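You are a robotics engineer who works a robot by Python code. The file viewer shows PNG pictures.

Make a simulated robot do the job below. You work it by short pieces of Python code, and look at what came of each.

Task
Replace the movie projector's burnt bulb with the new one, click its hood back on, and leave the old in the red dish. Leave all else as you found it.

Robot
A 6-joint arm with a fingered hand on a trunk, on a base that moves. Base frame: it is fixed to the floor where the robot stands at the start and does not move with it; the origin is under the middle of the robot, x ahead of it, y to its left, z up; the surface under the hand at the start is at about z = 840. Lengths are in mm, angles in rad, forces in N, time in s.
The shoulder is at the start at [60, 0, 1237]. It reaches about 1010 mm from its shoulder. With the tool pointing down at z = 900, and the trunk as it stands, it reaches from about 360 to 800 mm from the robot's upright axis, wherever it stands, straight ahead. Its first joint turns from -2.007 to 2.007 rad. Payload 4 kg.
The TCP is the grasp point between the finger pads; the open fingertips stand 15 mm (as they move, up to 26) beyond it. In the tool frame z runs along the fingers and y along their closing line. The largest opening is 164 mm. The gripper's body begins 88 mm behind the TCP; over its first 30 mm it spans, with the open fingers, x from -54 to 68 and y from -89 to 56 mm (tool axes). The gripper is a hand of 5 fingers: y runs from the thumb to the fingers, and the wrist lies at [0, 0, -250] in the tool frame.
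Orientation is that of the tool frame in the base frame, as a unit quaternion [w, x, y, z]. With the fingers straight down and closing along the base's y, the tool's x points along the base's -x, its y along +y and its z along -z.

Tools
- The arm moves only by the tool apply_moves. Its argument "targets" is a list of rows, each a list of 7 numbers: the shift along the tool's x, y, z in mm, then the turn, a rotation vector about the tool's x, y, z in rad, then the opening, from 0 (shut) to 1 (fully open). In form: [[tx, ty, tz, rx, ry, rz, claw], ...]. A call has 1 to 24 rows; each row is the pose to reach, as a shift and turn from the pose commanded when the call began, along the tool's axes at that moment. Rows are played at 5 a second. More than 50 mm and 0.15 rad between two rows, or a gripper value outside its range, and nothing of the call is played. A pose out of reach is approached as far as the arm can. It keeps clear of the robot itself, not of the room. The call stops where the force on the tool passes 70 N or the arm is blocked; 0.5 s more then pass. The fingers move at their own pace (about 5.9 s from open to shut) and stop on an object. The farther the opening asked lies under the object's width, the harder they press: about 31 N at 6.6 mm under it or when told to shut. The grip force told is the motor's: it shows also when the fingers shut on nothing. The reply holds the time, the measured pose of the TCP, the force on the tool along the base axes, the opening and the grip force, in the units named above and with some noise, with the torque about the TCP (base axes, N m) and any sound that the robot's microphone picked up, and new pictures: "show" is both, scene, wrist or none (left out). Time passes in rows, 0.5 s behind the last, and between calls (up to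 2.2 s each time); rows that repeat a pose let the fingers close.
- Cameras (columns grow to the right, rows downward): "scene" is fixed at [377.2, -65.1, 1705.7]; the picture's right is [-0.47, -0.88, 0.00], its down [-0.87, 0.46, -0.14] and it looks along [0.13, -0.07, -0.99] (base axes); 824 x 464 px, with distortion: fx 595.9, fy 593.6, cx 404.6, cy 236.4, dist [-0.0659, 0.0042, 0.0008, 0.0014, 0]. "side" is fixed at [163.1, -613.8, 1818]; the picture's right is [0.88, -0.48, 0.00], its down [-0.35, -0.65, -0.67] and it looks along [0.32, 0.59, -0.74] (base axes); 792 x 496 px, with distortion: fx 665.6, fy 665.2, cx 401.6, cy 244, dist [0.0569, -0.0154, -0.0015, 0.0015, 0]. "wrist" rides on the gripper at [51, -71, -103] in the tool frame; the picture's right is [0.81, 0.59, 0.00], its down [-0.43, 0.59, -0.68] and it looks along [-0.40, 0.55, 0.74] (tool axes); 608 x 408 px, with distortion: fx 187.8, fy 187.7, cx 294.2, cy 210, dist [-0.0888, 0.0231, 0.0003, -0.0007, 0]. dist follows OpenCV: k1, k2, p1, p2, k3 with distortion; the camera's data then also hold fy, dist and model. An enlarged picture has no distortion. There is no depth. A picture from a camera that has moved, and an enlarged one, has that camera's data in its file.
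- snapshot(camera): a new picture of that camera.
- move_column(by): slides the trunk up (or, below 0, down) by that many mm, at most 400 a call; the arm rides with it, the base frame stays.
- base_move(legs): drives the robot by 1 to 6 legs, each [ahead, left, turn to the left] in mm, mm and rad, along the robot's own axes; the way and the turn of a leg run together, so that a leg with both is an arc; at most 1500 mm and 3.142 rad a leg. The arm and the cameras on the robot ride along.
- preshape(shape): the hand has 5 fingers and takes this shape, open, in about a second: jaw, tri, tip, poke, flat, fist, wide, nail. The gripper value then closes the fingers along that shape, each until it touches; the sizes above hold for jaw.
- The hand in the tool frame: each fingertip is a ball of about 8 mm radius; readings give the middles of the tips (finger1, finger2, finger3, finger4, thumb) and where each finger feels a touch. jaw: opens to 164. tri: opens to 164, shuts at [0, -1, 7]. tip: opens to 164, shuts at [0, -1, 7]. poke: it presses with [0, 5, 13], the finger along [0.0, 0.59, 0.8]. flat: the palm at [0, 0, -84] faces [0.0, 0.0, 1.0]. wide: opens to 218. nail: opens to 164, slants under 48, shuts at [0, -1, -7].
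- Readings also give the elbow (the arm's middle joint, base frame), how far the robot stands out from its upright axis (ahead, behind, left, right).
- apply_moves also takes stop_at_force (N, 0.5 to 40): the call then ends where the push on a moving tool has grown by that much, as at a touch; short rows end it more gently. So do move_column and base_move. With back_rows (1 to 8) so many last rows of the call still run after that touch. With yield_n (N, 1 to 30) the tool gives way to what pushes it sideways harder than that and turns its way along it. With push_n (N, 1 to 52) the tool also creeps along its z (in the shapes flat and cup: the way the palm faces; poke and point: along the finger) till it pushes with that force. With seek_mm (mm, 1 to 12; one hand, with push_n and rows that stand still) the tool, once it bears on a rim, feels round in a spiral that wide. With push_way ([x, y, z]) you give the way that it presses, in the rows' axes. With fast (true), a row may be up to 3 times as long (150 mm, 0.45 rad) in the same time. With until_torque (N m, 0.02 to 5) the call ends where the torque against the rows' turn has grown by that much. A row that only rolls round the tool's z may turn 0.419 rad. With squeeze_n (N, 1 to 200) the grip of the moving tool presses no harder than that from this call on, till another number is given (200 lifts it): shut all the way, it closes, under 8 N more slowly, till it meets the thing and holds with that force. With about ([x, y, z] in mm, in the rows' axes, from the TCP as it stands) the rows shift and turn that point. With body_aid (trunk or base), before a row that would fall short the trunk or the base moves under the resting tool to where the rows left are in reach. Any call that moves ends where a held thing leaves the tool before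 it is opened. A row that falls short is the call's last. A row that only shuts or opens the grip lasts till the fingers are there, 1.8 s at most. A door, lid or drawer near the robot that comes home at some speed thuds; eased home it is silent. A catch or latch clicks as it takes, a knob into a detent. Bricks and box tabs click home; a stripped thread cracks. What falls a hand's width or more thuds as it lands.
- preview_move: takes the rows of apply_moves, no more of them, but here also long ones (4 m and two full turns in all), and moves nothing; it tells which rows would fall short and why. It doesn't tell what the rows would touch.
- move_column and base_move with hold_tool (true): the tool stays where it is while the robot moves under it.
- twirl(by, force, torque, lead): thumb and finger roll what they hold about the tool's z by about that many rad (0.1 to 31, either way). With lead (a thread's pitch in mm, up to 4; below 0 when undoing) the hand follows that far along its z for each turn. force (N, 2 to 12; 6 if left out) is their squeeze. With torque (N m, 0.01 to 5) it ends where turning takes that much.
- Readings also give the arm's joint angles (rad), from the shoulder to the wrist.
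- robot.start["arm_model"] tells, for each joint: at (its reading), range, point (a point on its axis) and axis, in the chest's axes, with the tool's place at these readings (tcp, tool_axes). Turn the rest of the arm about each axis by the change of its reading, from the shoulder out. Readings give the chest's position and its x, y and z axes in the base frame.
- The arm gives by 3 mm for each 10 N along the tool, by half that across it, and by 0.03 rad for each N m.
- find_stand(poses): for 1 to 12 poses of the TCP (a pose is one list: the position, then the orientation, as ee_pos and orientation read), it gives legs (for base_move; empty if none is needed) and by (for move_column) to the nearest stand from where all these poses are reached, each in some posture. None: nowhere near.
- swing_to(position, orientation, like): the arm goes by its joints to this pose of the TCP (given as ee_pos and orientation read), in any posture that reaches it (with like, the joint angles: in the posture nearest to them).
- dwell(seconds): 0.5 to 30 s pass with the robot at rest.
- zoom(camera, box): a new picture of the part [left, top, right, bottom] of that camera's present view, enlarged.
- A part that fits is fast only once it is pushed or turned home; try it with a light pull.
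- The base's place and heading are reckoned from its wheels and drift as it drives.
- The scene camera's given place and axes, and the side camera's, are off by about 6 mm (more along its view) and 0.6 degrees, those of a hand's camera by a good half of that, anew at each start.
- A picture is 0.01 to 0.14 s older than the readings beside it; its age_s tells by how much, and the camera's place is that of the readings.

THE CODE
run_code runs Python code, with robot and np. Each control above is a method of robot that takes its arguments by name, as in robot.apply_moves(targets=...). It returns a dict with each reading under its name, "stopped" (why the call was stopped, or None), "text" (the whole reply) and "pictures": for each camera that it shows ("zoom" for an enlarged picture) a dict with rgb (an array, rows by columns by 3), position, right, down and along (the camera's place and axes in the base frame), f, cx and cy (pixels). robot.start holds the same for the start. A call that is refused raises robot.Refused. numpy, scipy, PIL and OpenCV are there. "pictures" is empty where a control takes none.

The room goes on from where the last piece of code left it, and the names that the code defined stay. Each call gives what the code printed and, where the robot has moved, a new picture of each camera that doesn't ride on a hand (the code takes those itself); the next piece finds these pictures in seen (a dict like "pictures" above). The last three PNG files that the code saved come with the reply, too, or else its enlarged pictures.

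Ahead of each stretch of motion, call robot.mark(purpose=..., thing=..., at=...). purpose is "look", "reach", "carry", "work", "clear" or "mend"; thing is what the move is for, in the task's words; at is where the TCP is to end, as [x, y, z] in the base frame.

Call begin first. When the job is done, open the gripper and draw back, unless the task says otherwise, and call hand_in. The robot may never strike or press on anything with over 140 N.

Request:
begin()

```text
The code runs in /workdir/runs/start0.
time: 0.0
ee_pos: [514.0, 72.2, 1155.5]
orientation: [-0.001, 0.0, 1.0, -0.001]
ft_force: [-0.2, -0.3, 0.4]
moment: [-0.01, 0.02, 0.01]
finger_gap: 164.0
finger_force: 0.0
shape: jaw
fingertips: [[84.3, -27.8, 7.1], [52.5, 73.0, 6.3], [-53.1, 71.7, 7.1], [-84.6, -27.5, 7.3], [-0.1, -89.7, 6.4]]
joint angles: [-0.157, 0.15, 0.0, 1.958, 0.0, 1.033, -1.412]
elbow: [148.3, 14.9, 1578.9]
trunk travel left (down, up): [-765.0, 225.0]
robot x, y, heading: [-1.1, 1.6, -0.001]
stands out: [611.0, 308.0, 308.0, 308.0]
chest position: [1.8, 0.5, 1236.7]
chest axes: [[1.0, 0.0, -0.001], [0.0, 1.0, -0.001], [0.001, 0.001, 1.0]]
at 0 s; pictures: scene, side
```

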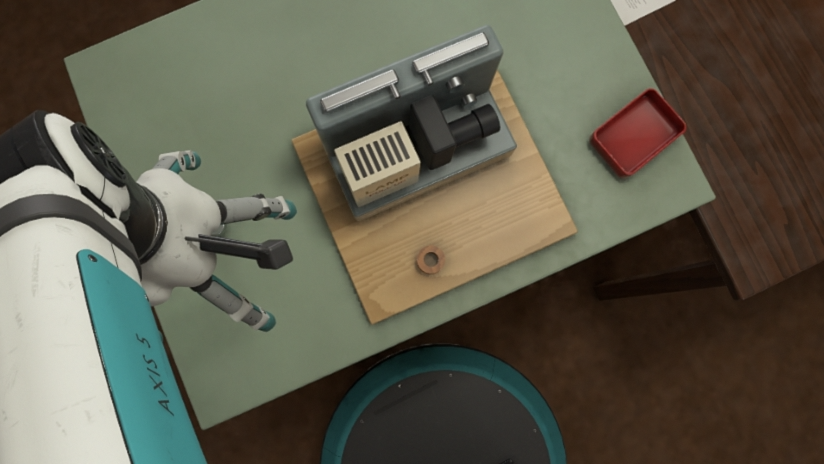

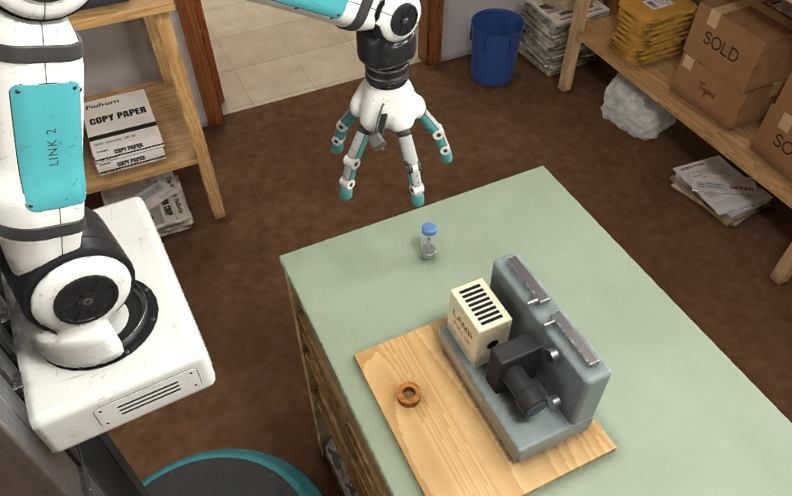

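```python
print(robot.start.keys())
print(robot.start['arm_model'])
for k,v in robot.start['pictures'].items():
    print(k,{a:b for a,b in v.items() if a!='rgb'})
z1=robot.zoom(camera='scene',box=[300,80,460,240])
z2=robot.zoom(camera='side',box=[420,250,560,390])
z3=robot.zoom(camera='side',box=[390,205,470,285])
print({a:b for a,b in z1['pictures']['zoom'].items() if a!='rgb'}, z1['pictures']['zoom']['rgb'].shape)
```

```text
dict_keys(['stopped', 'text', 'time', 'ee_pos', 'orientation', 'ft_force', 'moment', 'finger_gap', 'finger_force', 'shape', 'fingertips', 'joint angles', 'elbow', 'trunk travel left (down, up)', 'robot x, y, heading', 'stands out', 'chest position', 'chest axes', 'pictures', 'arm_model'])
{'at': [-0.1576, 0.1508, 0.0, 1.95756, -0.00035, 1.03323, -1.41267], 'range': [[-1.95477, 1.95477], [-0.31416, 2.70526], [0.0, 0.0], [0.03491, 2.56563], [-2.86234, 2.86234], [-1.41372, 1.41372], [-3.00197, 3.00197]], 'point': [[58.8, -1.2, -99.6], [58.7, -1.3, 0.4], [74.3, 1.1, 105.0], [148.7, 12.7, 343.4], [278.2, 33.3, 310.8], [511.5, 70.6, 170.4], [511.6, 70.6, 100.4]], 'axis': [[0.001, 0.001, -1.0], [-0.157, 0.9876, 0.0009], [0.0, 0.0, 0.0], [-0.157, 0.9876, 0.0009], [0.8489, 0.1354, -0.5109], [-0.1572, 0.9876, 0.0005], [0.0012, 0.0007, -1.0]], 'slides': [False, False, False, False, False, False, False], 'tcp': [511.8, 70.7, -79.7], 'tool_axes': [[-1.0, 0.0002, -0.0012], [0.0002, 1.0, 0.0007], [0.0012, 0.0007, -1.0]]}
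scene {'position': array([ 377.2,  -65.1, 1705.7]), 'right': array([-0.4684, -0.8835,  0.    ]), 'down': array([-0.8744,  0.4635, -0.1432]), 'along': array([ 0.1265, -0.0671, -0.9897]), 'f': 595.9, 'cx': 404.6, 'cy': 236.4, 'fy': 593.6, 'dist': array([-0.0659,  0.0042,  0.0008,  0.0014,  0.    ]), 'model': 'radial', 'age_s': 0.038}
wrist {'position': array([ 463. ,    1.6, 1259.3]), 'right': array([-0.8086,  0.5884, -0.0012]), 'down': array([0.4329, 0.5964, 0.6759]), 'along': array([ 0.3984,  0.546 , -0.737 ]), 'f': 187.8, 'cx': 294.2, 'cy': 210.0, 'fy': 187.7, 'dist': array([-0.0888,  0.0231,  0.0003, -0.0007,  0.    ]), 'model': 'radial', 'age_s': 0.024}
side {'position': array([ 163.1, -613.8, 1818. ]), 'right': array([ 0.8779, -0.4789,  0.    ]), 'down': array([-0.3538, -0.6487, -0.6738]), 'along': array([ 0.3227,  0.5915, -0.7389]), 'f': 665.6, 'cx': 401.6, 'cy': 244.0, 'fy': 665.2, 'dist': array([ 0.0569, -0.0154, -0.0015,  0.0015,  0.    ]), 'model': 'radial', 'age_s': 0.019}
{'position': array([ 377.2,  -65.1, 1705.7]), 'right': array([-0.4684, -0.8835,  0.    ]), 'down': array([-0.8744,  0.4635, -0.1432]), 'along': array([ 0.1265, -0.0671, -0.9897]), 'f': 1693.1, 'cx': 482.8, 'cy': 449.5, 'age_s': 0.038} (460, 824, 3)
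at 0 s; pictures: 002_zoom.png, 003_zoom.png, 004_zoom.png
```

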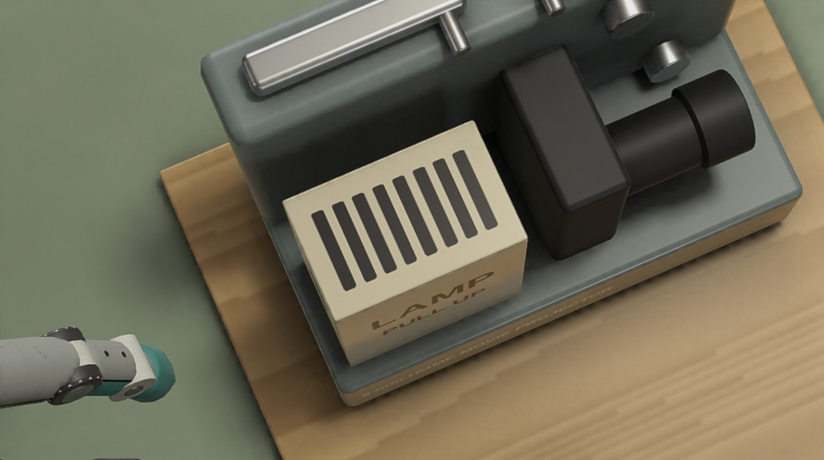

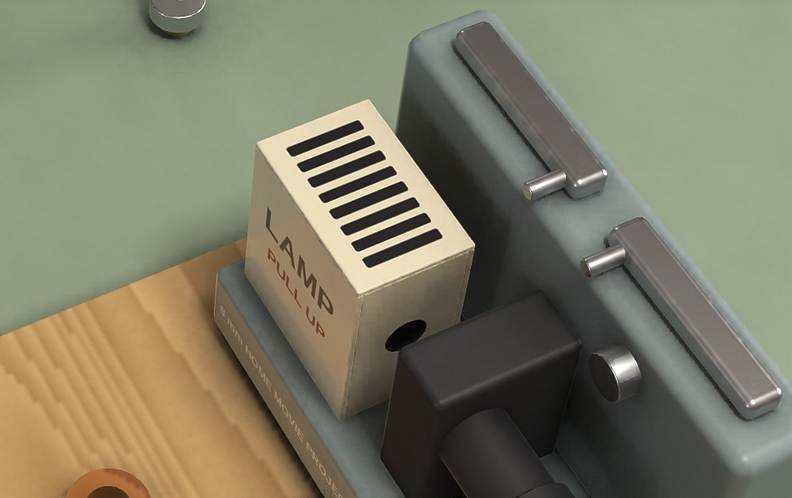

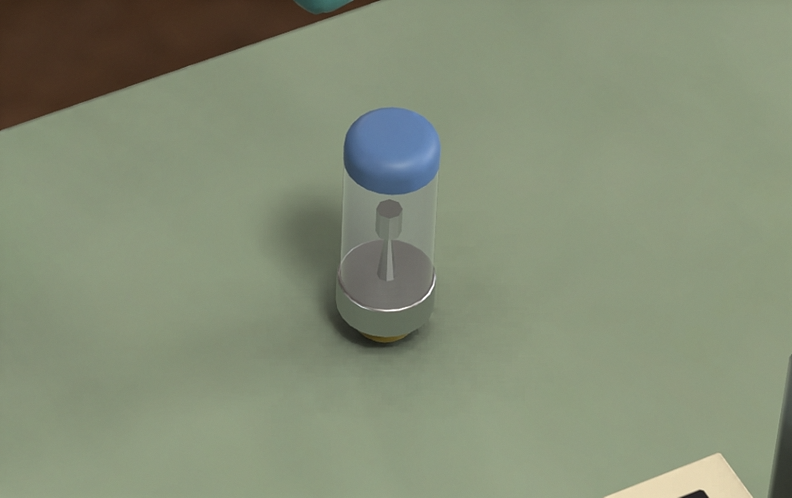

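```python
from PIL import Image
import cv2
def save(p,name,s=1):
    im=Image.fromarray(p['rgb'])
    if s!=1: im=im.resize((int(im.width*s),int(im.height*s)),Image.LANCZOS)
    im.save(name)
w0=robot.snapshot(camera='wrist')['pictures']['wrist']
save(w0,'w0.png',2)
z4=robot.zoom(camera='side',box=[370,360,450,420])['pictures']['zoom']; save(z4,'z4.png')
z5=robot.zoom(camera='scene',box=[390,230,470,290])['pictures']['zoom']; save(z5,'z5.png')
```

```text
at 0 s; pictures: w0.png, z4.png, z5.png
```

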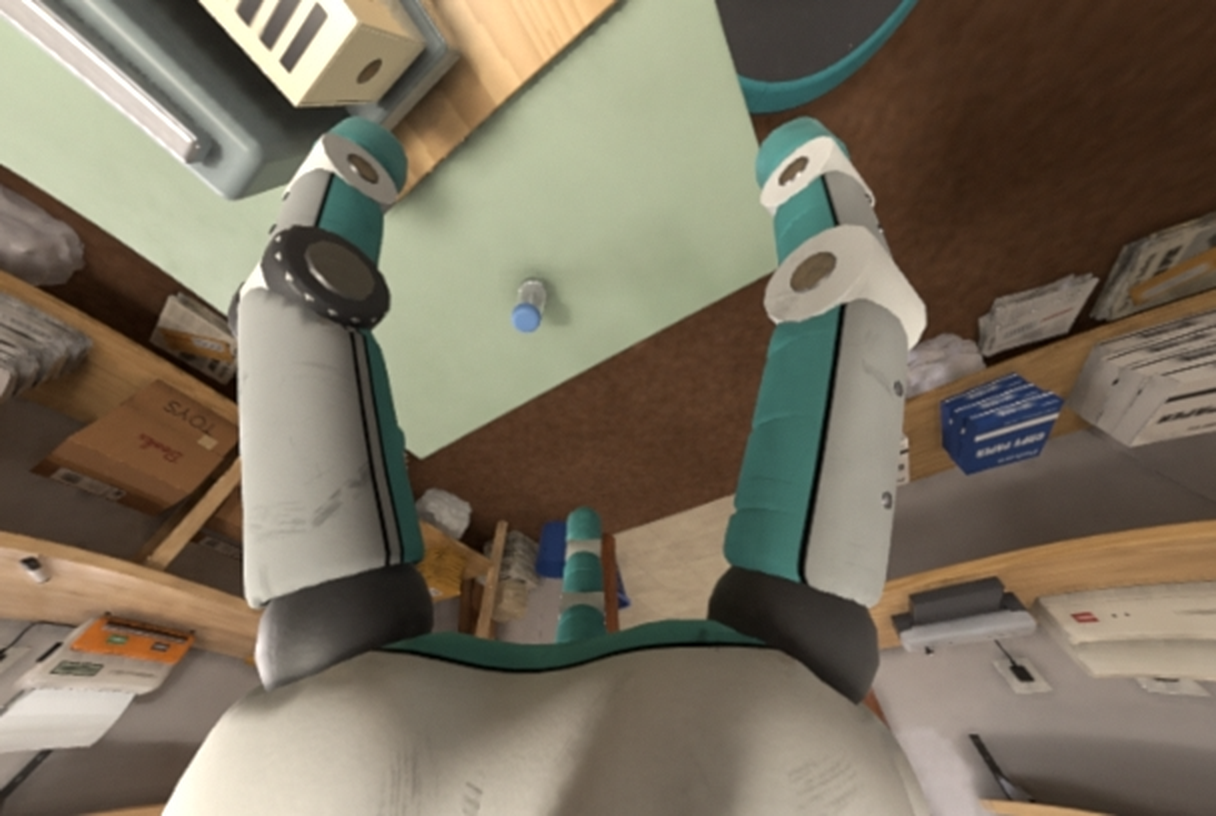

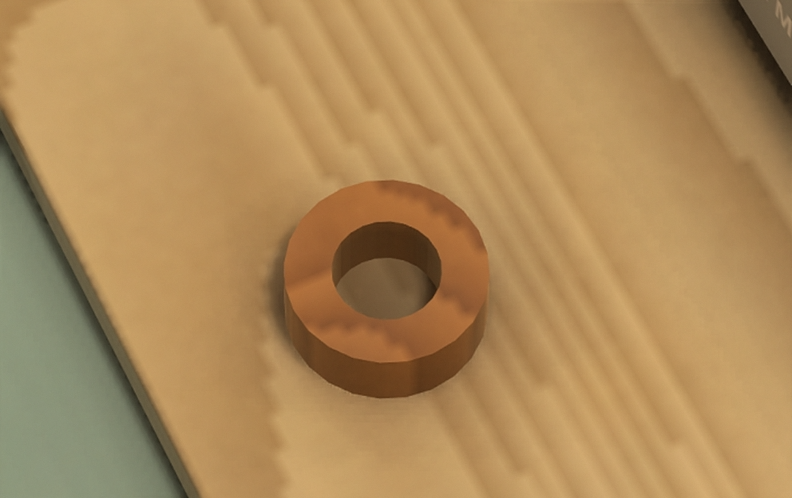

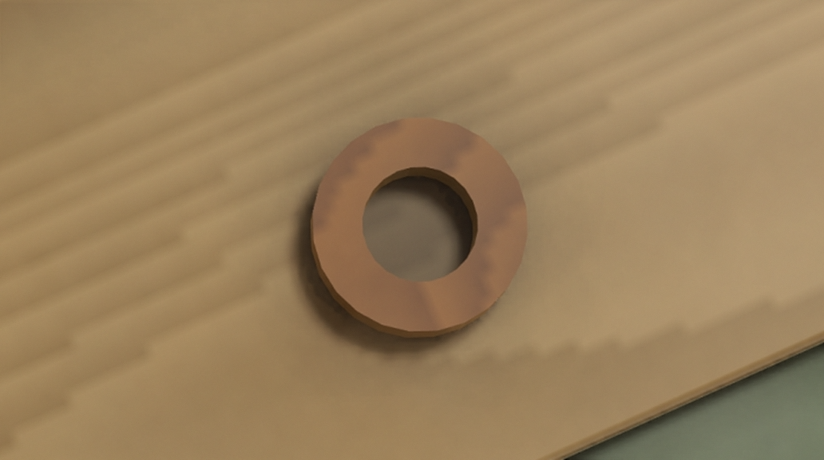

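```python
from scipy.spatial.transform import Rotation as Rot
np.set_printoptions(precision=2,suppress=True,linewidth=150)
def ray(p,u,v):
    fx=p['f']; fy=p.get('fy',fx)
    if 'dist' in p and p['dist'] is not None:
        K=np.array([[fx,0,p['cx']],[0,fy,p['cy']],[0,0,1]])
        x,y=cv2.undistortPointsIter(np.array([[[u,v]]],float),K,np.array(p['dist'],float),None,None,(cv2.TERM_CRITERIA_COUNT|cv2.TERM_CRITERIA_EPS,100,1e-9))[0,0]
    else:
        x=(u-p['cx'])/fx; y=(v-p['cy'])/fy
    d=x*np.array(p['right'])+y*np.array(p['down'])+np.array(p['along'])
    return np.array(p['position'],float), d/np.linalg.norm(d)
def onz(p,u,v,z):
    o,d=ray(p,u,v); return o+d*(z-o[2])/d[2]
def proj(p,X):
    X=np.atleast_2d(np.array(X,float))-p['position']
    c=np.stack([X@p['right'],X@p['down'],X@p['along']],1)
    fx=p['f']; fy=p.get('fy',fx)
    K=np.array([[fx,0,p['cx']],[0,fy,p['cy']],[0,0,1]])
    D=np.array(p['dist'],float) if 'dist' in p else np.zeros(5)
    return cv2.projectPoints(c,np.zeros(3),np.zeros(3),K,D)[0][:,0]
def tri(*obs):
    A=np.zeros((3,3));b=np.zeros(3);rs=[]
    for p,u,v in obs:
        o,d=ray(p,u,v); M=np.eye(3)-np.outer(d,d);A+=M;b+=M@o;rs.append((o,M))
    X=np.linalg.solve(A,b)
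    return X,[round(float(np.linalg.norm(M@(X-o))),1) for o,M in rs]
Z1=z1['pictures']['zoom'];Z2=z2['pictures']['zoom'];Z3=z3['pictures']['zoom']
S0=robot.start['pictures']['scene'];D0=robot.start['pictures']['side']
# hood top corners
print('near-left',tri((Z1,335,319),(Z2,258,142)))
print('far-left',tri((Z1,283,201),(Z2,369,99)))
print('far-right',tri((Z1,474,120),(Z2,475,246)))
print('near-right',tri((Z1,527,238),(Z2,358,294)))
print('bottom near-left',tri((Z1,351,365),(Z2,245,281)))
print('bottom near-right',tri((Z1,523,292),(Z2,341,421)))
print('ring',tri((z5,420,224),(z4,387,270)))
print('board corner',tri((S0,371,323),(D0,355,355)),tri((S0,292,139),(D0,355,355)))
print('table corner',tri((S0,202,429),(D0,280,257)),tri((S0,65,59),(D0,544,166)))
print('bulb top',tri((Z3,392,137),(w0,526/2,318/2)))
print('bulb bottom',onz(Z3,385,325,840))
print('hood far-left wrist',tri((Z1,283,201),(Z2,369,99),(w0,297/2,105/2)))
for u,v in [(650,88),(687,128),(623,177),(591,137)]: print(onz(S0,u,v,865))
```

```text
near-left (array([ 543.48,  -82.76, 1001.75]), [2.7, 2.7])
far-left (array([ 599.05,  -86.62, 1003.54]), [2.9, 2.9])
far-right (array([ 593.01, -175.7 , 1004.41]), [2.3, 2.3])
near-right (array([ 536.99, -171.58, 1002.36]), [2.0, 2.0])
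bottom near-left (array([544.5 , -81.77, 894.81]), [3.3, 3.3])
bottom near-right (array([ 537.1 , -172.23,  904.44]), [1.6, 1.6])
ring (array([ 436.85, -139.56,  862.76]), [1.4, 1.4])
board corner (array([397.03, -21.19, 840.9 ]), [1.9, 1.9]) (array([ 486.2 ,  -78.19, 1030.65]), [136.5, 136.5])
table corner (array([373.93, 272.07, 815.72]), [4.0, 4.0]) (array([976.77, 214.72, 851.9 ]), [6.0, 6.0])
bulb top (array([607.63,  99.1 , 942.69]), [1.9, 1.9])
bulb bottom [619.07 113.56 840.  ]
hood far-left wrist (array([ 595.17,  -89.  , 1007.28]), [5.6, 1.2, 4.7])
[ 512.05 -553.45  865.  ]
[ 432.67 -570.07  865.  ]
[ 413.22 -444.76  865.  ]
[ 487.41 -434.05  865.  ]
at 0 s; pictures: none, as the robot has not moved
```

```python
def Rof(r):
    q=r['orientation']; return Rot.from_quat([q[1],q[2],q[3],q[0]]).as_matrix()
def tips(r):
    return np.array(r['fingertips'])@Rof(r).T+np.array(r['ee_pos'])
def draw(p,pts,name,rad=None,s=1):
    im=np.ascontiguousarray(p['rgb'].copy())
    if s!=1: im=cv2.resize(im,None,fx=s,fy=s,interpolation=cv2.INTER_CUBIC)
    uv=proj(p,pts)
    for i,(X,(u,v)) in enumerate(zip(np.atleast_2d(pts),uv)):
        if abs(u)>5000 or abs(v)>5000: continue
        u=(u+.5)*s-.5;v=(v+.5)*s-.5
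        cv2.drawMarker(im,(int(round(u)),int(round(v))),(255,0,0),cv2.MARKER_CROSS,8,1)
        if rad: cv2.circle(im,(int(round(u)),int(round(v))),int(round(s*rad*p['f']/((X-p['position'])@p['along']))),(255,255,0),1)
        cv2.putText(im,str(i),(int(u)+6,int(v)-6),0,0.4,(255,0,0),1)
    Image.fromarray(im).save(name)
def Z(cam,box): return robot.zoom(camera=cam,box=[float(b) for b in box])['pictures']['zoom']
T0=tips(robot.start);print(T0)
a0=Z('scene',[150,140,310,340]); b0=Z('side',[320,120,470,215])
draw(a0,T0,'a.png',8);draw(b0,T0,'b.png',8);draw(w0,T0,'c.png',8,2)
print(proj(a0,T0),proj(b0,T0))
```

```text
[[ 429.69   44.39 1148.62]
 [ 461.49  145.19 1149.16]
 [ 567.09  143.89 1148.15]
 [ 598.59   44.69 1148.09]
 [ 514.09  -17.51 1149.28]]
[[514.52 428.5 ]
 [257.45 476.  ]
 [156.07 247.43]
 [339.46  74.34]
 [558.03 179.16]] [[137.75 397.03]
 [ 88.78 154.65]
 [403.97  53.51]
 [659.4  207.15]
 [512.99 430.34]]
at 0 s; pictures: a.png, b.png, c.png
```

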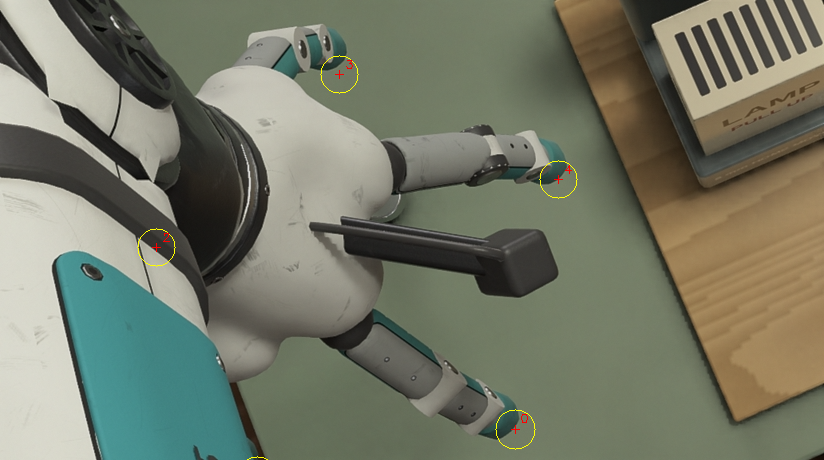

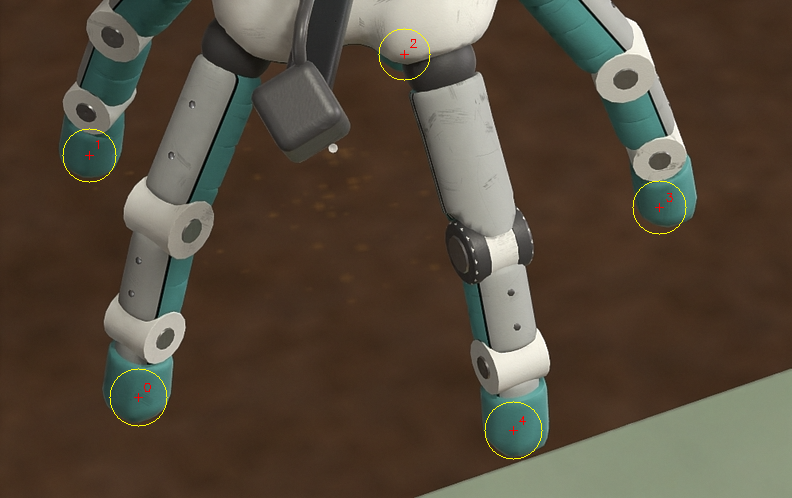

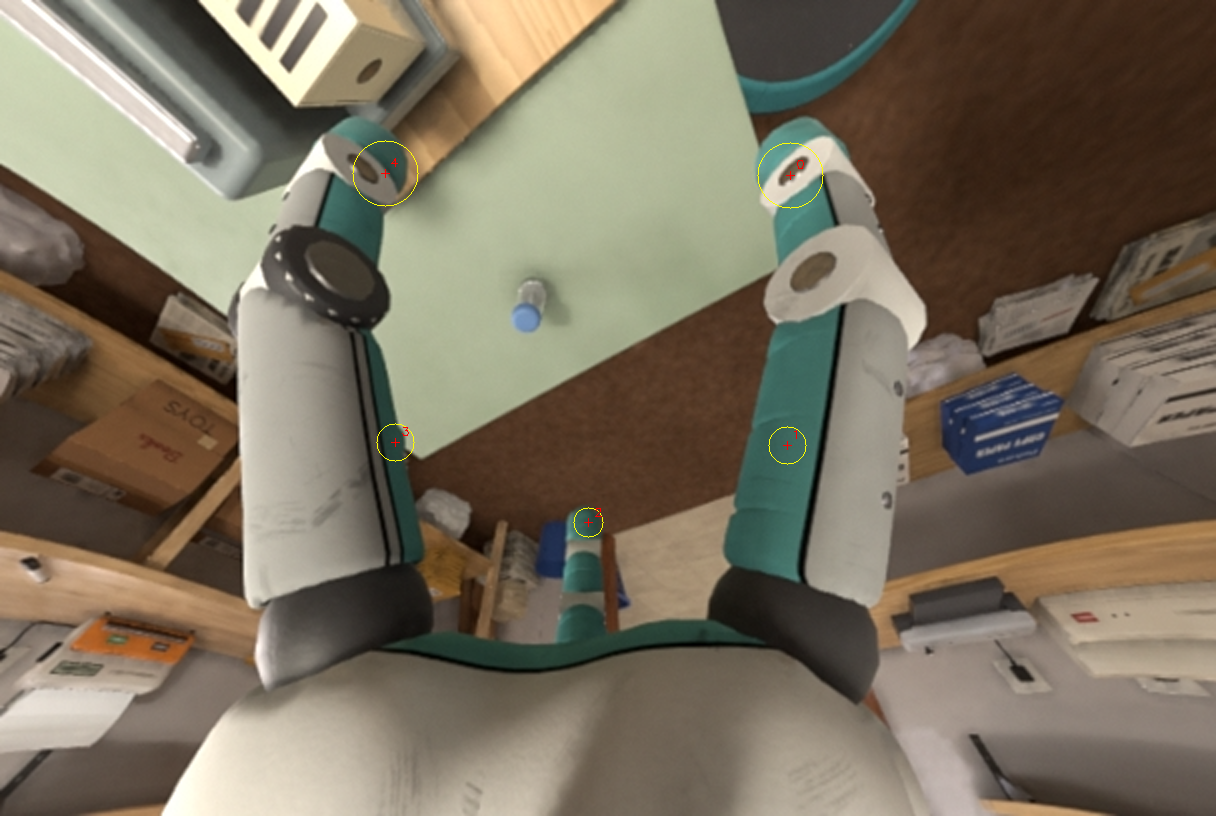

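```python
a1=Z('scene',[285,15,530,230]); b1=Z('side',[430,245,625,470]); c1=Z('wrist',[60,0,260,120])
save(a1,'a.png',2);save(b1,'b.png',2);save(c1,'c.png',2)
```

```text
at 0 s; pictures: a.png, b.png, c.png
```

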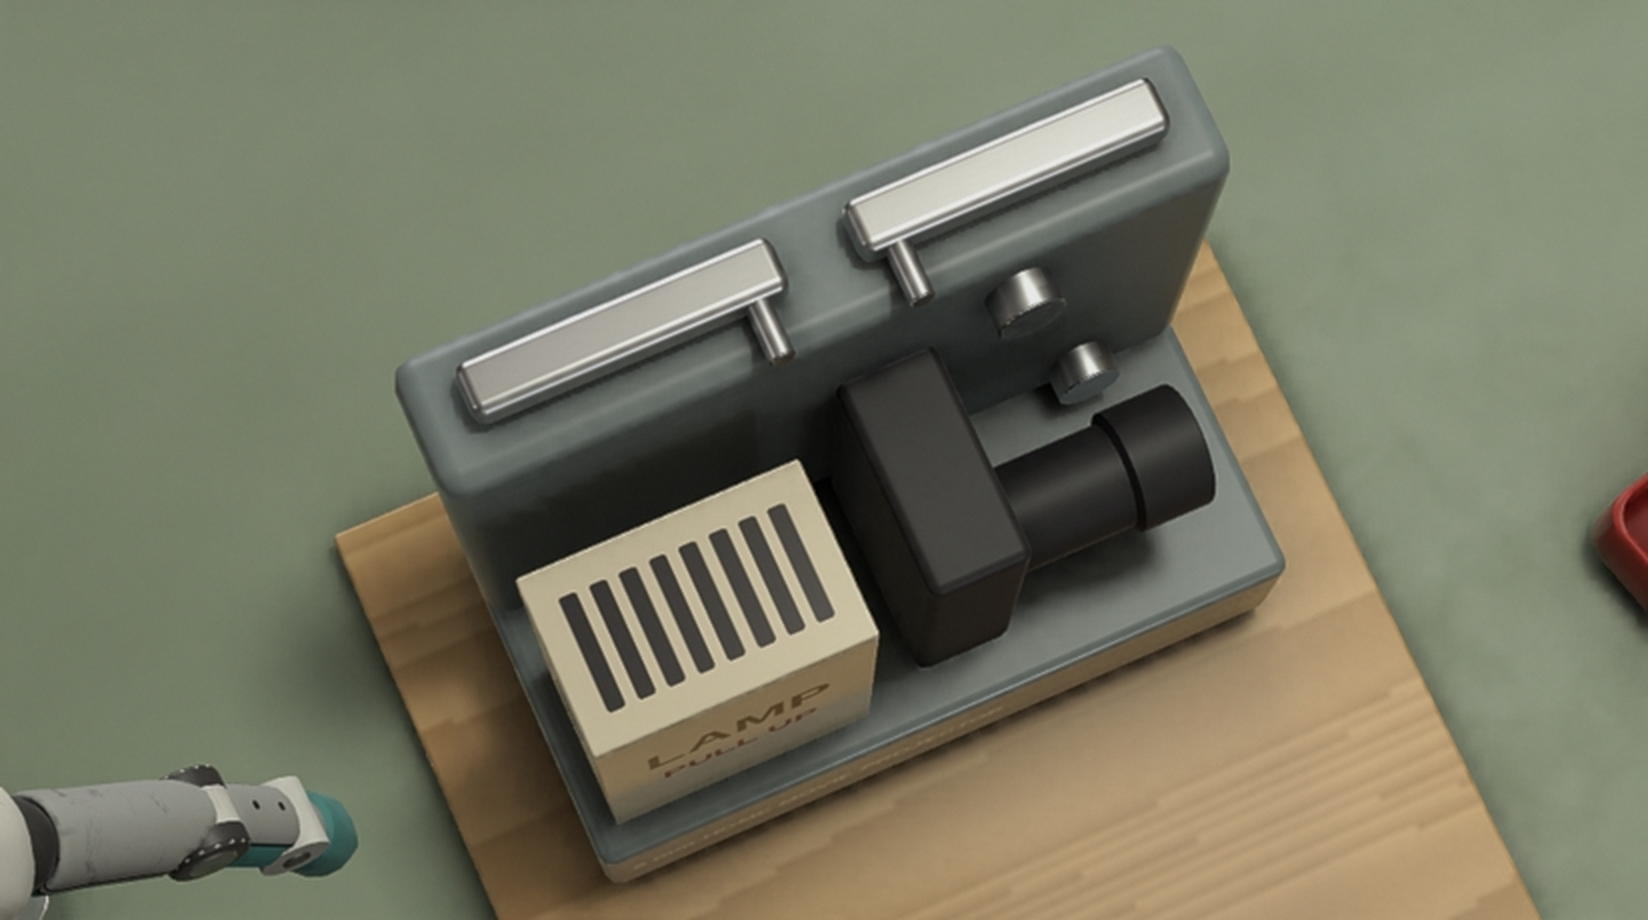

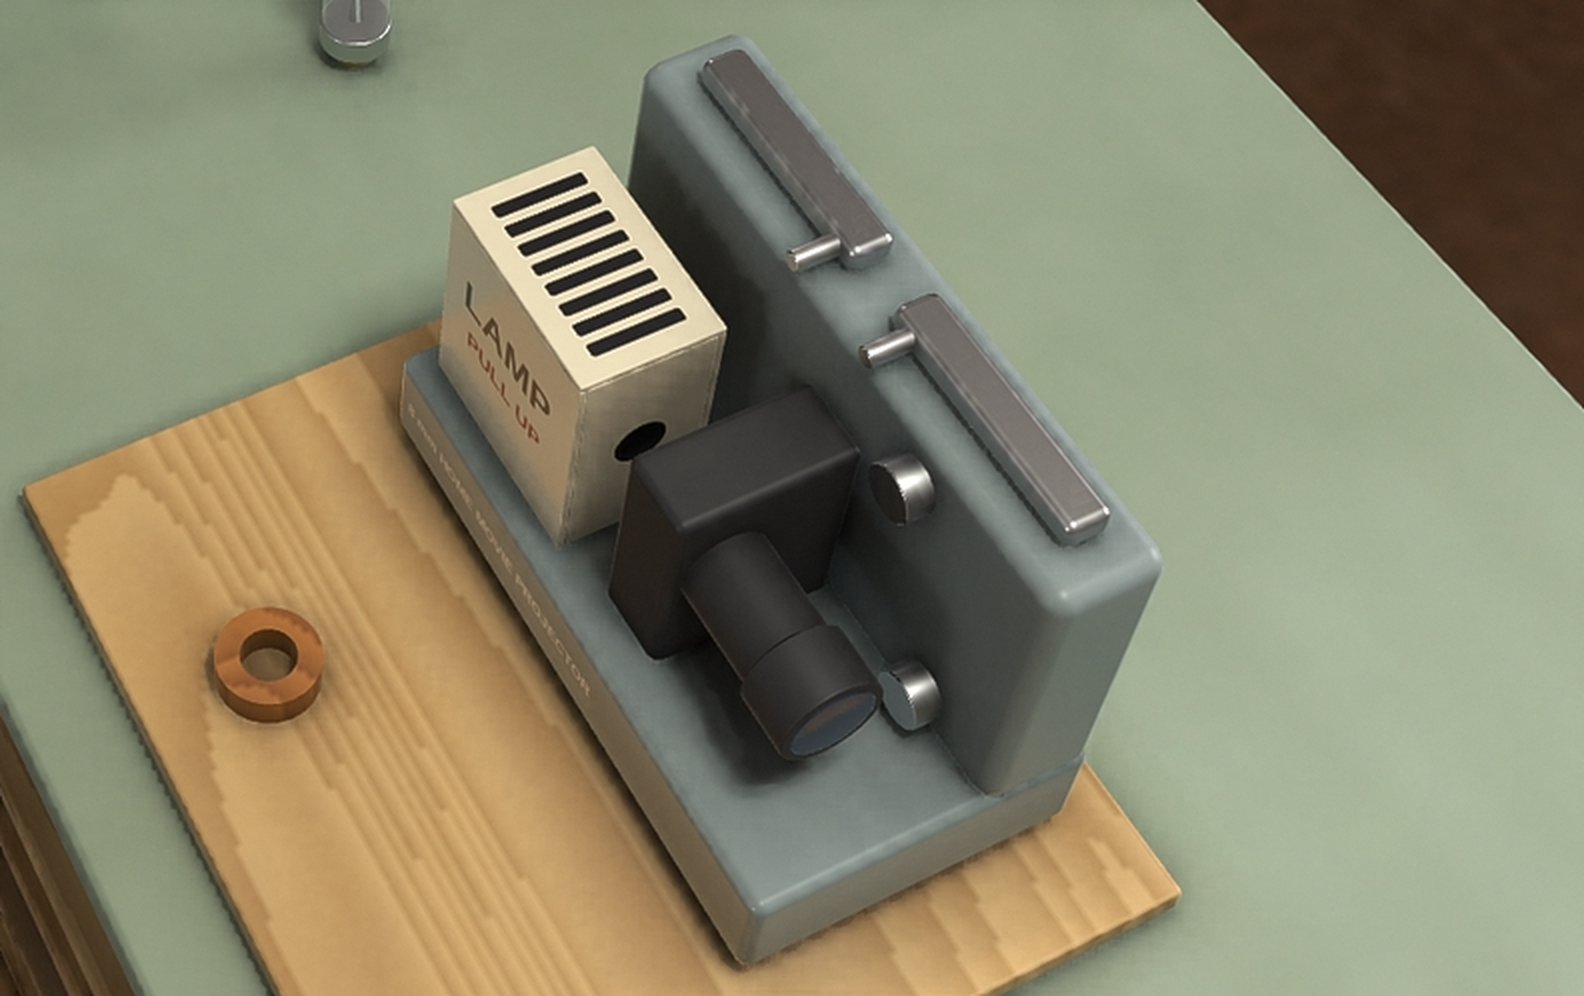

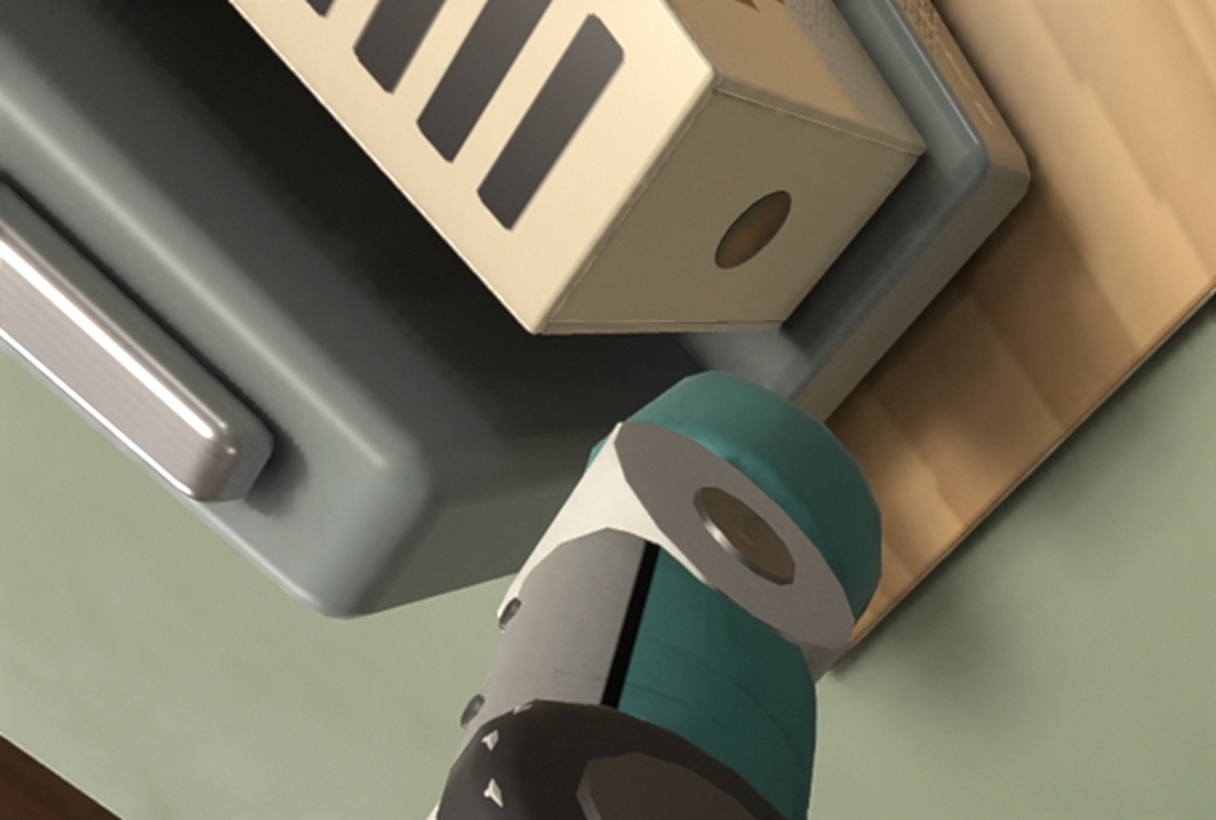

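```python
def crop(p,u,v,h=100,s=2):
    # returns a pseudo picture centred on (u,v) of undistorted p
    u0=int(round(u))-h;v0=int(round(v))-h
    im=np.array(Image.fromarray(p['rgb']).crop((u0,v0,u0+2*h,v0+2*h)).resize((2*h*s,2*h*s),Image.BICUBIC))
    q=dict(p);q['rgb']=im;q['f']=p['f']*s;q['cx']=(p['cx']-u0+.5)*s-.5;q['cy']=(p['cy']-v0+.5)*s-.5
    return q
def zat(cam,full,u,v,hw=40,h=100,s=2):
    H,W=full['rgb'].shape[:2]
    p=Z(cam,[max(0,u-hw),max(0,v-hw*.6),min(W,u+hw),min(H,v+hw*.6)])
    o,d=ray(full,u,v); uu,vv=proj(p,o+d*500)[0]
    q=crop(p,uu,vv,h,s);q['cam']=cam
    return q
def montage(ps,name,cols=4):
    n=ps[0]['rgb'].shape[0]; rows=(len(ps)+cols-1)//cols
    M=np.zeros((rows*n,cols*n,3),np.uint8);out=[]
    for i,p in enumerate(ps):
        r,c=divmod(i,cols);M[r*n:(r+1)*n,c*n:(c+1)*n]=p['rgb']
        q=dict(p);q['cx']+=c*n;q['cy']+=r*n;out.append(q)
    Image.fromarray(M).save(name);return out
ps=[zat('scene',S0,*uv,h=50,s=3) for uv in [(202,429),(65,59),(714,199),(371,323),(292,139),(577,232)]]+[zat('side',D0,*uv,h=50,s=3) for uv in [(280,257),(544,166),(355,355),(616,448)]]+[zat('wrist',w0,*uv,h=50,s=3) for uv in [(211,229),(263,159)]]
M1=montage(ps,'m.png')
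```

```text
at 0 s; pictures: m.png
```

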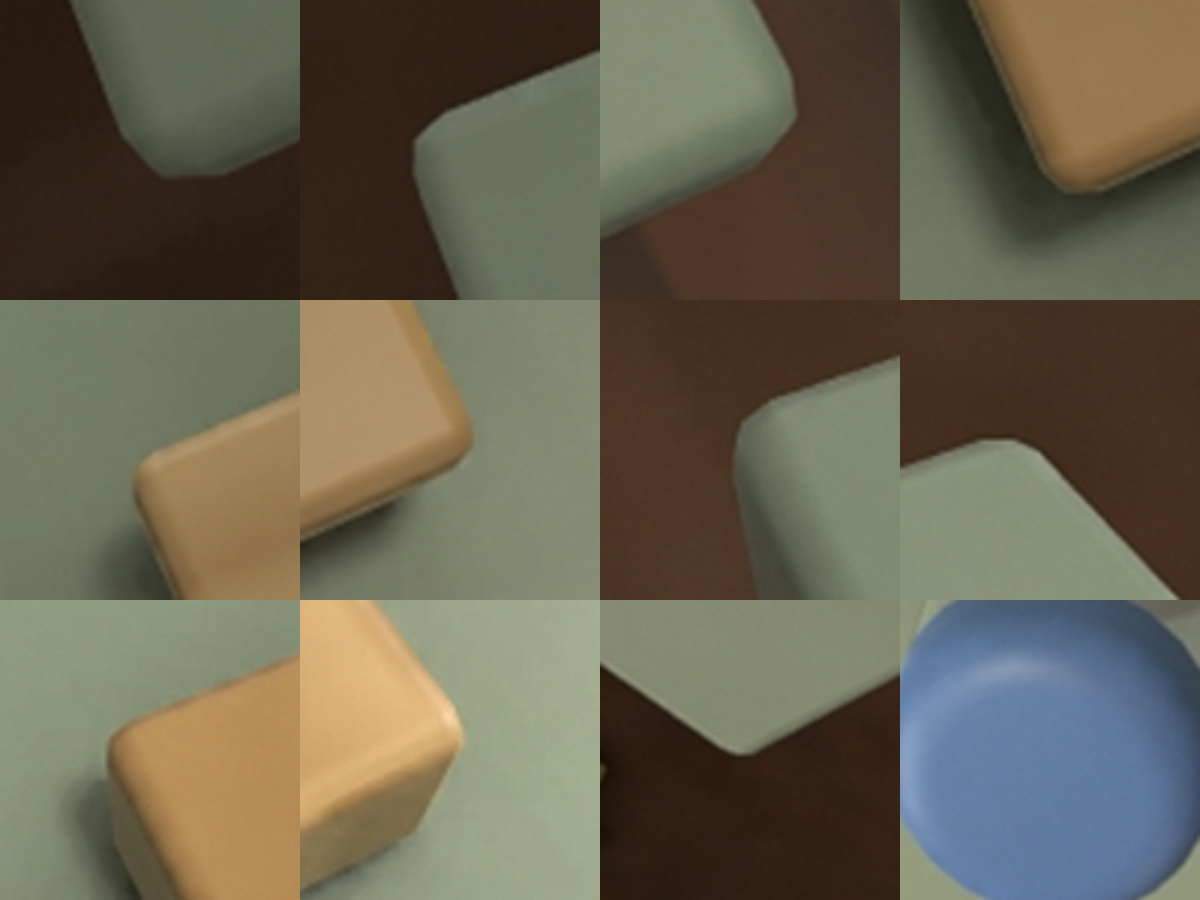

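```python
from scipy.optimize import least_squares
def tag(p,c): p['cam']=c; return p
for p in (Z1,S0,z5,a0,a1): tag(p,'scene')
for p in (Z2,Z3,D0,z4,b0,b1): tag(p,'side')
for p in (w0,c1): tag(p,'wrist')
def Z(cam,box): return tag(robot.zoom(camera=cam,box=[float(b) for b in box])['pictures']['zoom'],cam)
def snap(cam): return tag(robot.snapshot(camera=cam)['pictures'][cam],cam)
CAL={'scene':np.zeros(6),'side':np.zeros(6),'wrist':np.zeros(6)}
def cor(p,cal=None):
    c=(cal or CAL)[p['cam']]
    A=np.stack([p['right'],p['down'],p['along']],1)
    A2=A@Rot.from_rotvec(c[3:]).as_matrix()
    q=dict(p);q['position']=p['position']+A@c[:3];q['right'],q['down'],q['along']=A2.T
    return q
OBS=[] # (pic,u,v,fn(params)->X,sigma_mm)
def ob(p,u,v,f,s=0.5):
    A=np.stack([p['right'],p['down'],p['along']],1)
    o,d=ray(p,u,v); OBS.append((p['cam'],o,A,np.linalg.solve(A,d),f,s))
PAR={'hood':np.array([568,-129,1003,-0.07,56,89,100.]),'tz':np.array([835.]),'bz':np.array([848.]),
 't0':np.array([374,272.]),'t1':np.array([977,215.]),'t2':np.array([330,-560.]),'bd':np.array([397,-21,-.07,300,330.]),'ring':np.array([437,-140,863.]),'nb':np.array([607,99,942.]),
 'pin0':np.array([620,-180,1050.]),'pin1':np.array([620,-220,1050.])}
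def hoodpt(P,sx,sy,sz,key='hood'):
    h=P[key];c,s=np.cos(h[3]),np.sin(h[3]);d=P['hood'];x=sx*d[4]/2;y=sy*d[5]/2
    return np.array([h[0]+c*x-s*y,h[1]+s*x+c*y,h[2]-sz*d[6]])
H=lambda sx,sy,sz:(lambda P:hoodpt(P,sx,sy,sz))
def B(i,j):
    def f(P):
        b=P['bd'];c,s=np.cos(b[2]),np.sin(b[2]);x=i*b[3];y=-j*b[4]
        return np.array([b[0]+c*x-s*y,b[1]+s*x+c*y,P['bz'][0]])
    return f
TT=lambda k:(lambda P:np.r_[P[k],P['tz']])
V=lambda k:(lambda P:P[k][:3])
K=lambda X:(lambda P:np.array(X))
for p,u,v,f in [(Z1,335,319,H(-1,1,0)),(Z2,258,142,H(-1,1,0)),(Z1,283,201,H(1,1,0)),(Z2,369,99,H(1,1,0)),(Z1,474,120,H(1,-1,0)),(Z2,475,246,H(1,-1,0)),(Z1,527,238,H(-1,-1,0)),(Z2,358,294,H(-1,-1,0)),
   (Z1,351,365,H(-1,1,1)),(Z2,341,421,H(-1,-1,1)),(c1,716/2,72/2,H(-1,1,0)),(c1,531/2,335/2,H(1,1,0)),(c1,925/2,150/2,H(-1,1,1)),(c1,779/2,329/2,H(1,1,1)),
   (z5,420,224,V('ring')),(z4,387,270,V('ring'))]: ob(p,u,v,f,0.5)
for i,(u,v,f,s) in enumerate([(178,120,TT('t0'),1.5),(470,165,TT('t1'),1.5),(740,100,TT('t2'),1.5),(1080,155,B(0,0),.7),(165,490,B(1,0),.7),(440,430,B(0,1),.7),(790,452,TT('t0'),1.5),(995,485,TT('t1'),1.5),(142,758,B(0,0),.7),(430,735,B(1,1),.7),(742,722,TT('t1'),2),(1050,765,V('nb'),1)]): ob(M1[i],u,v,f,s)
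ob(Z3,392,143,V('nb'),1)
ob(a1,783/2,356/2,V('pin0'),.8);ob(b1,792/2,262/2,V('pin0'),.8);ob(a1,922/2,298/2,V('pin1'),.8);ob(b1,865/2,358/2,V('pin1'),.8)
for p,u,v,i in [(a0,498,417,0),(a0,326,48,3),(a0,544,161,4),(b0,137.5,388,0),(b0,91,150,1),(b0,664,196,3),(b0,515,420,4)]: ob(p,u,v,K(T0[i]),2)
PRI=[lambda P:(P['tz']-835)/5]
def solve(verbose=True):
    global CAL,PAR
    ks=list(PAR);cs=list(CAL)
    x0=np.concatenate([CAL[c] for c in cs]+[PAR[k] for k in ks])
    def un(x):
        C={c:x[6*i:6*i+6] for i,c in enumerate(cs)};P={};j=6*len(cs)
        for k in ks: P[k]=x[j:j+len(PAR[k])];j+=len(PAR[k])
        return C,P
    def res(x):
        C,P=un(x);r=[];Rm={c:Rot.from_rotvec(C[c][3:]).as_matrix() for c in cs}
        for cam,o,A,d,f,s in OBS:
            o2=o+A@C[cam][:3];d2=A@Rm[cam]@d;d2/=np.linalg.norm(d2);e=f(P)-o2
            r.append((e-d2*(e@d2))/s)
        for c in cs:
            k=.6 if c=='wrist' else 1
            r.append(C[c]/(k*np.array([3.5,3.5,6,.007,.007,.007])))
        for g in PRI: r.append(np.atleast_1d(g(P)))
        return np.concatenate(r)
    s=least_squares(res,x0,x_scale='jac');CAL,PAR=un(s.x)
    sd=np.sqrt(np.diag(np.linalg.pinv(s.jac.T@s.jac)));_,SD=un(sd)
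    if verbose:
        print('res',np.array([np.linalg.norm(s.fun[3*i:3*i+3])*OBS[i][5] for i in range(len(OBS))]).round(1))
        for c in cs: print(c,CAL[c][:3],np.degrees(CAL[c][3:]))
        for k in ks: print(k,np.array2string(PAR[k],precision=3),SD[k])
solve()
```

```text
res [0.3 0.3 0.1 0.1 0.1 0.2 0.3 0.4 0.2 0.3 0.5 0.5 0.4 0.5 0.  0.  0.1 1.  0.  0.  0.1 0.1 0.2 0.9 0.  0.1 1.3 0.1 0.1 0.3 0.3 0.1 0.1 1.2 2.5 0.8 1.1
 0.6 1.1 0.4]
scene [0.46 3.06 5.6 ] [-0.2   0.44 -0.82]
side [-0.73 -0.6  -1.41] [-0.18 -0.03  0.34]
wrist [ 1.3  -0.02  3.13] [-0.16  0.    0.06]
hood [ 562.377 -131.146 1001.977   -0.058   56.351   88.53    99.473] [1.33 1.27 2.27 0.   0.42 0.56 1.05]
tz [836.537] [3.69]
bz [851.315] [3.38]
t0 [365.577 252.274] [1.77 2.94]
t1 [971.079 217.454] [3.88 2.95]
t2 [ 320.665 -570.21 ] [3.04 4.1 ]
bd [388.388 -28.945  -0.054 293.282 323.638] [1.38 1.65 0.   1.75 1.82]
ring [ 429.996 -143.491  867.439] [1.44 1.54 3.2 ]
nb [614.336 108.209 924.731] [2.57 2.94 4.91]
pin0 [ 606.981 -181.646 1032.592] [1.72 1.49 2.74]
pin1 [ 604.846 -224.19  1031.925] [1.78 1.59 2.76]
at 0 s; pictures: none, as the robot has not moved
```

```python
def ctri(*obs): return tri(*[(cor(p),u,v) for p,u,v in obs])
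def conz(p,u,v,z): return onz(cor(p),u,v,z)
def loc(X):
    h=PAR['hood'];c,s=np.cos(h[3]),np.sin(h[3]);d=np.array(X)[:2]-h[:2]
    return np.array([c*d[0]+s*d[1],-s*d[0]+c*d[1],X[2]])
for n,a,b in [('body top near-left',(455,485),(655,82)),('body top near-right',(1215,155),(1060,600)),('body top far-right',(1168,58),(1150,555)),('body top far-left',(408,375),(735,42)),('arm top near-left',(482,408),(707,66)),('gate near-left',(935,588),(640,460)),('gate near-right',(1025,550),(683,527)),('gate far-right',(930,352),(855,448)),('base near-right',(1278,565),(757,908))]:
    X,e=ctri((a1,a[0]/2,a[1]/2),(b1,b[0]/2,b[1]/2));print(n,X,loc(X),e)
a2=Z('scene',[570,75,710,190]);save(a2,'a.png')
c2=Z('wrist',[240,130,290,175]);save(c2,'c.png',2)
b2=Z('side',[410,218,450,266]);save(b2,'b.png',2)
```

```text
body top near-left [ 620.38  -84.51 1017.35] [  55.18   49.94 1017.35] [0.3, 0.3]
body top near-right [ 607.91 -321.06 1022.46] [  56.56 -186.93 1022.46] [0.3, 0.3]
body top far-right [ 640.26 -322.71 1024.39] [  88.95 -186.68 1024.39] [0.6, 0.6]
body top far-left [ 652.92  -86.61 1023.15] [  87.79   49.75 1023.15] [0.5, 0.5]
arm top near-left [ 629.47 -100.14 1036.91] [  65.17   34.88 1036.91] [0.5, 0.5]
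gate near-left [ 540.45 -197.7   984.64] [-18.   -67.72 984.64] [0.4, 0.4]
gate near-right [ 538.14 -226.46  985.43] [-18.63 -96.56 985.43] [0.1, 0.1]
gate far-right [ 604.83 -229.5   986.65] [ 48.13 -95.71 986.65] [0.3, 0.3]
base near-right [ 515.23 -318.08  899.71] [ -36.14 -189.37  899.71] [0.1, 0.1]
at 0 s; pictures: a.png, c.png, b.png
```

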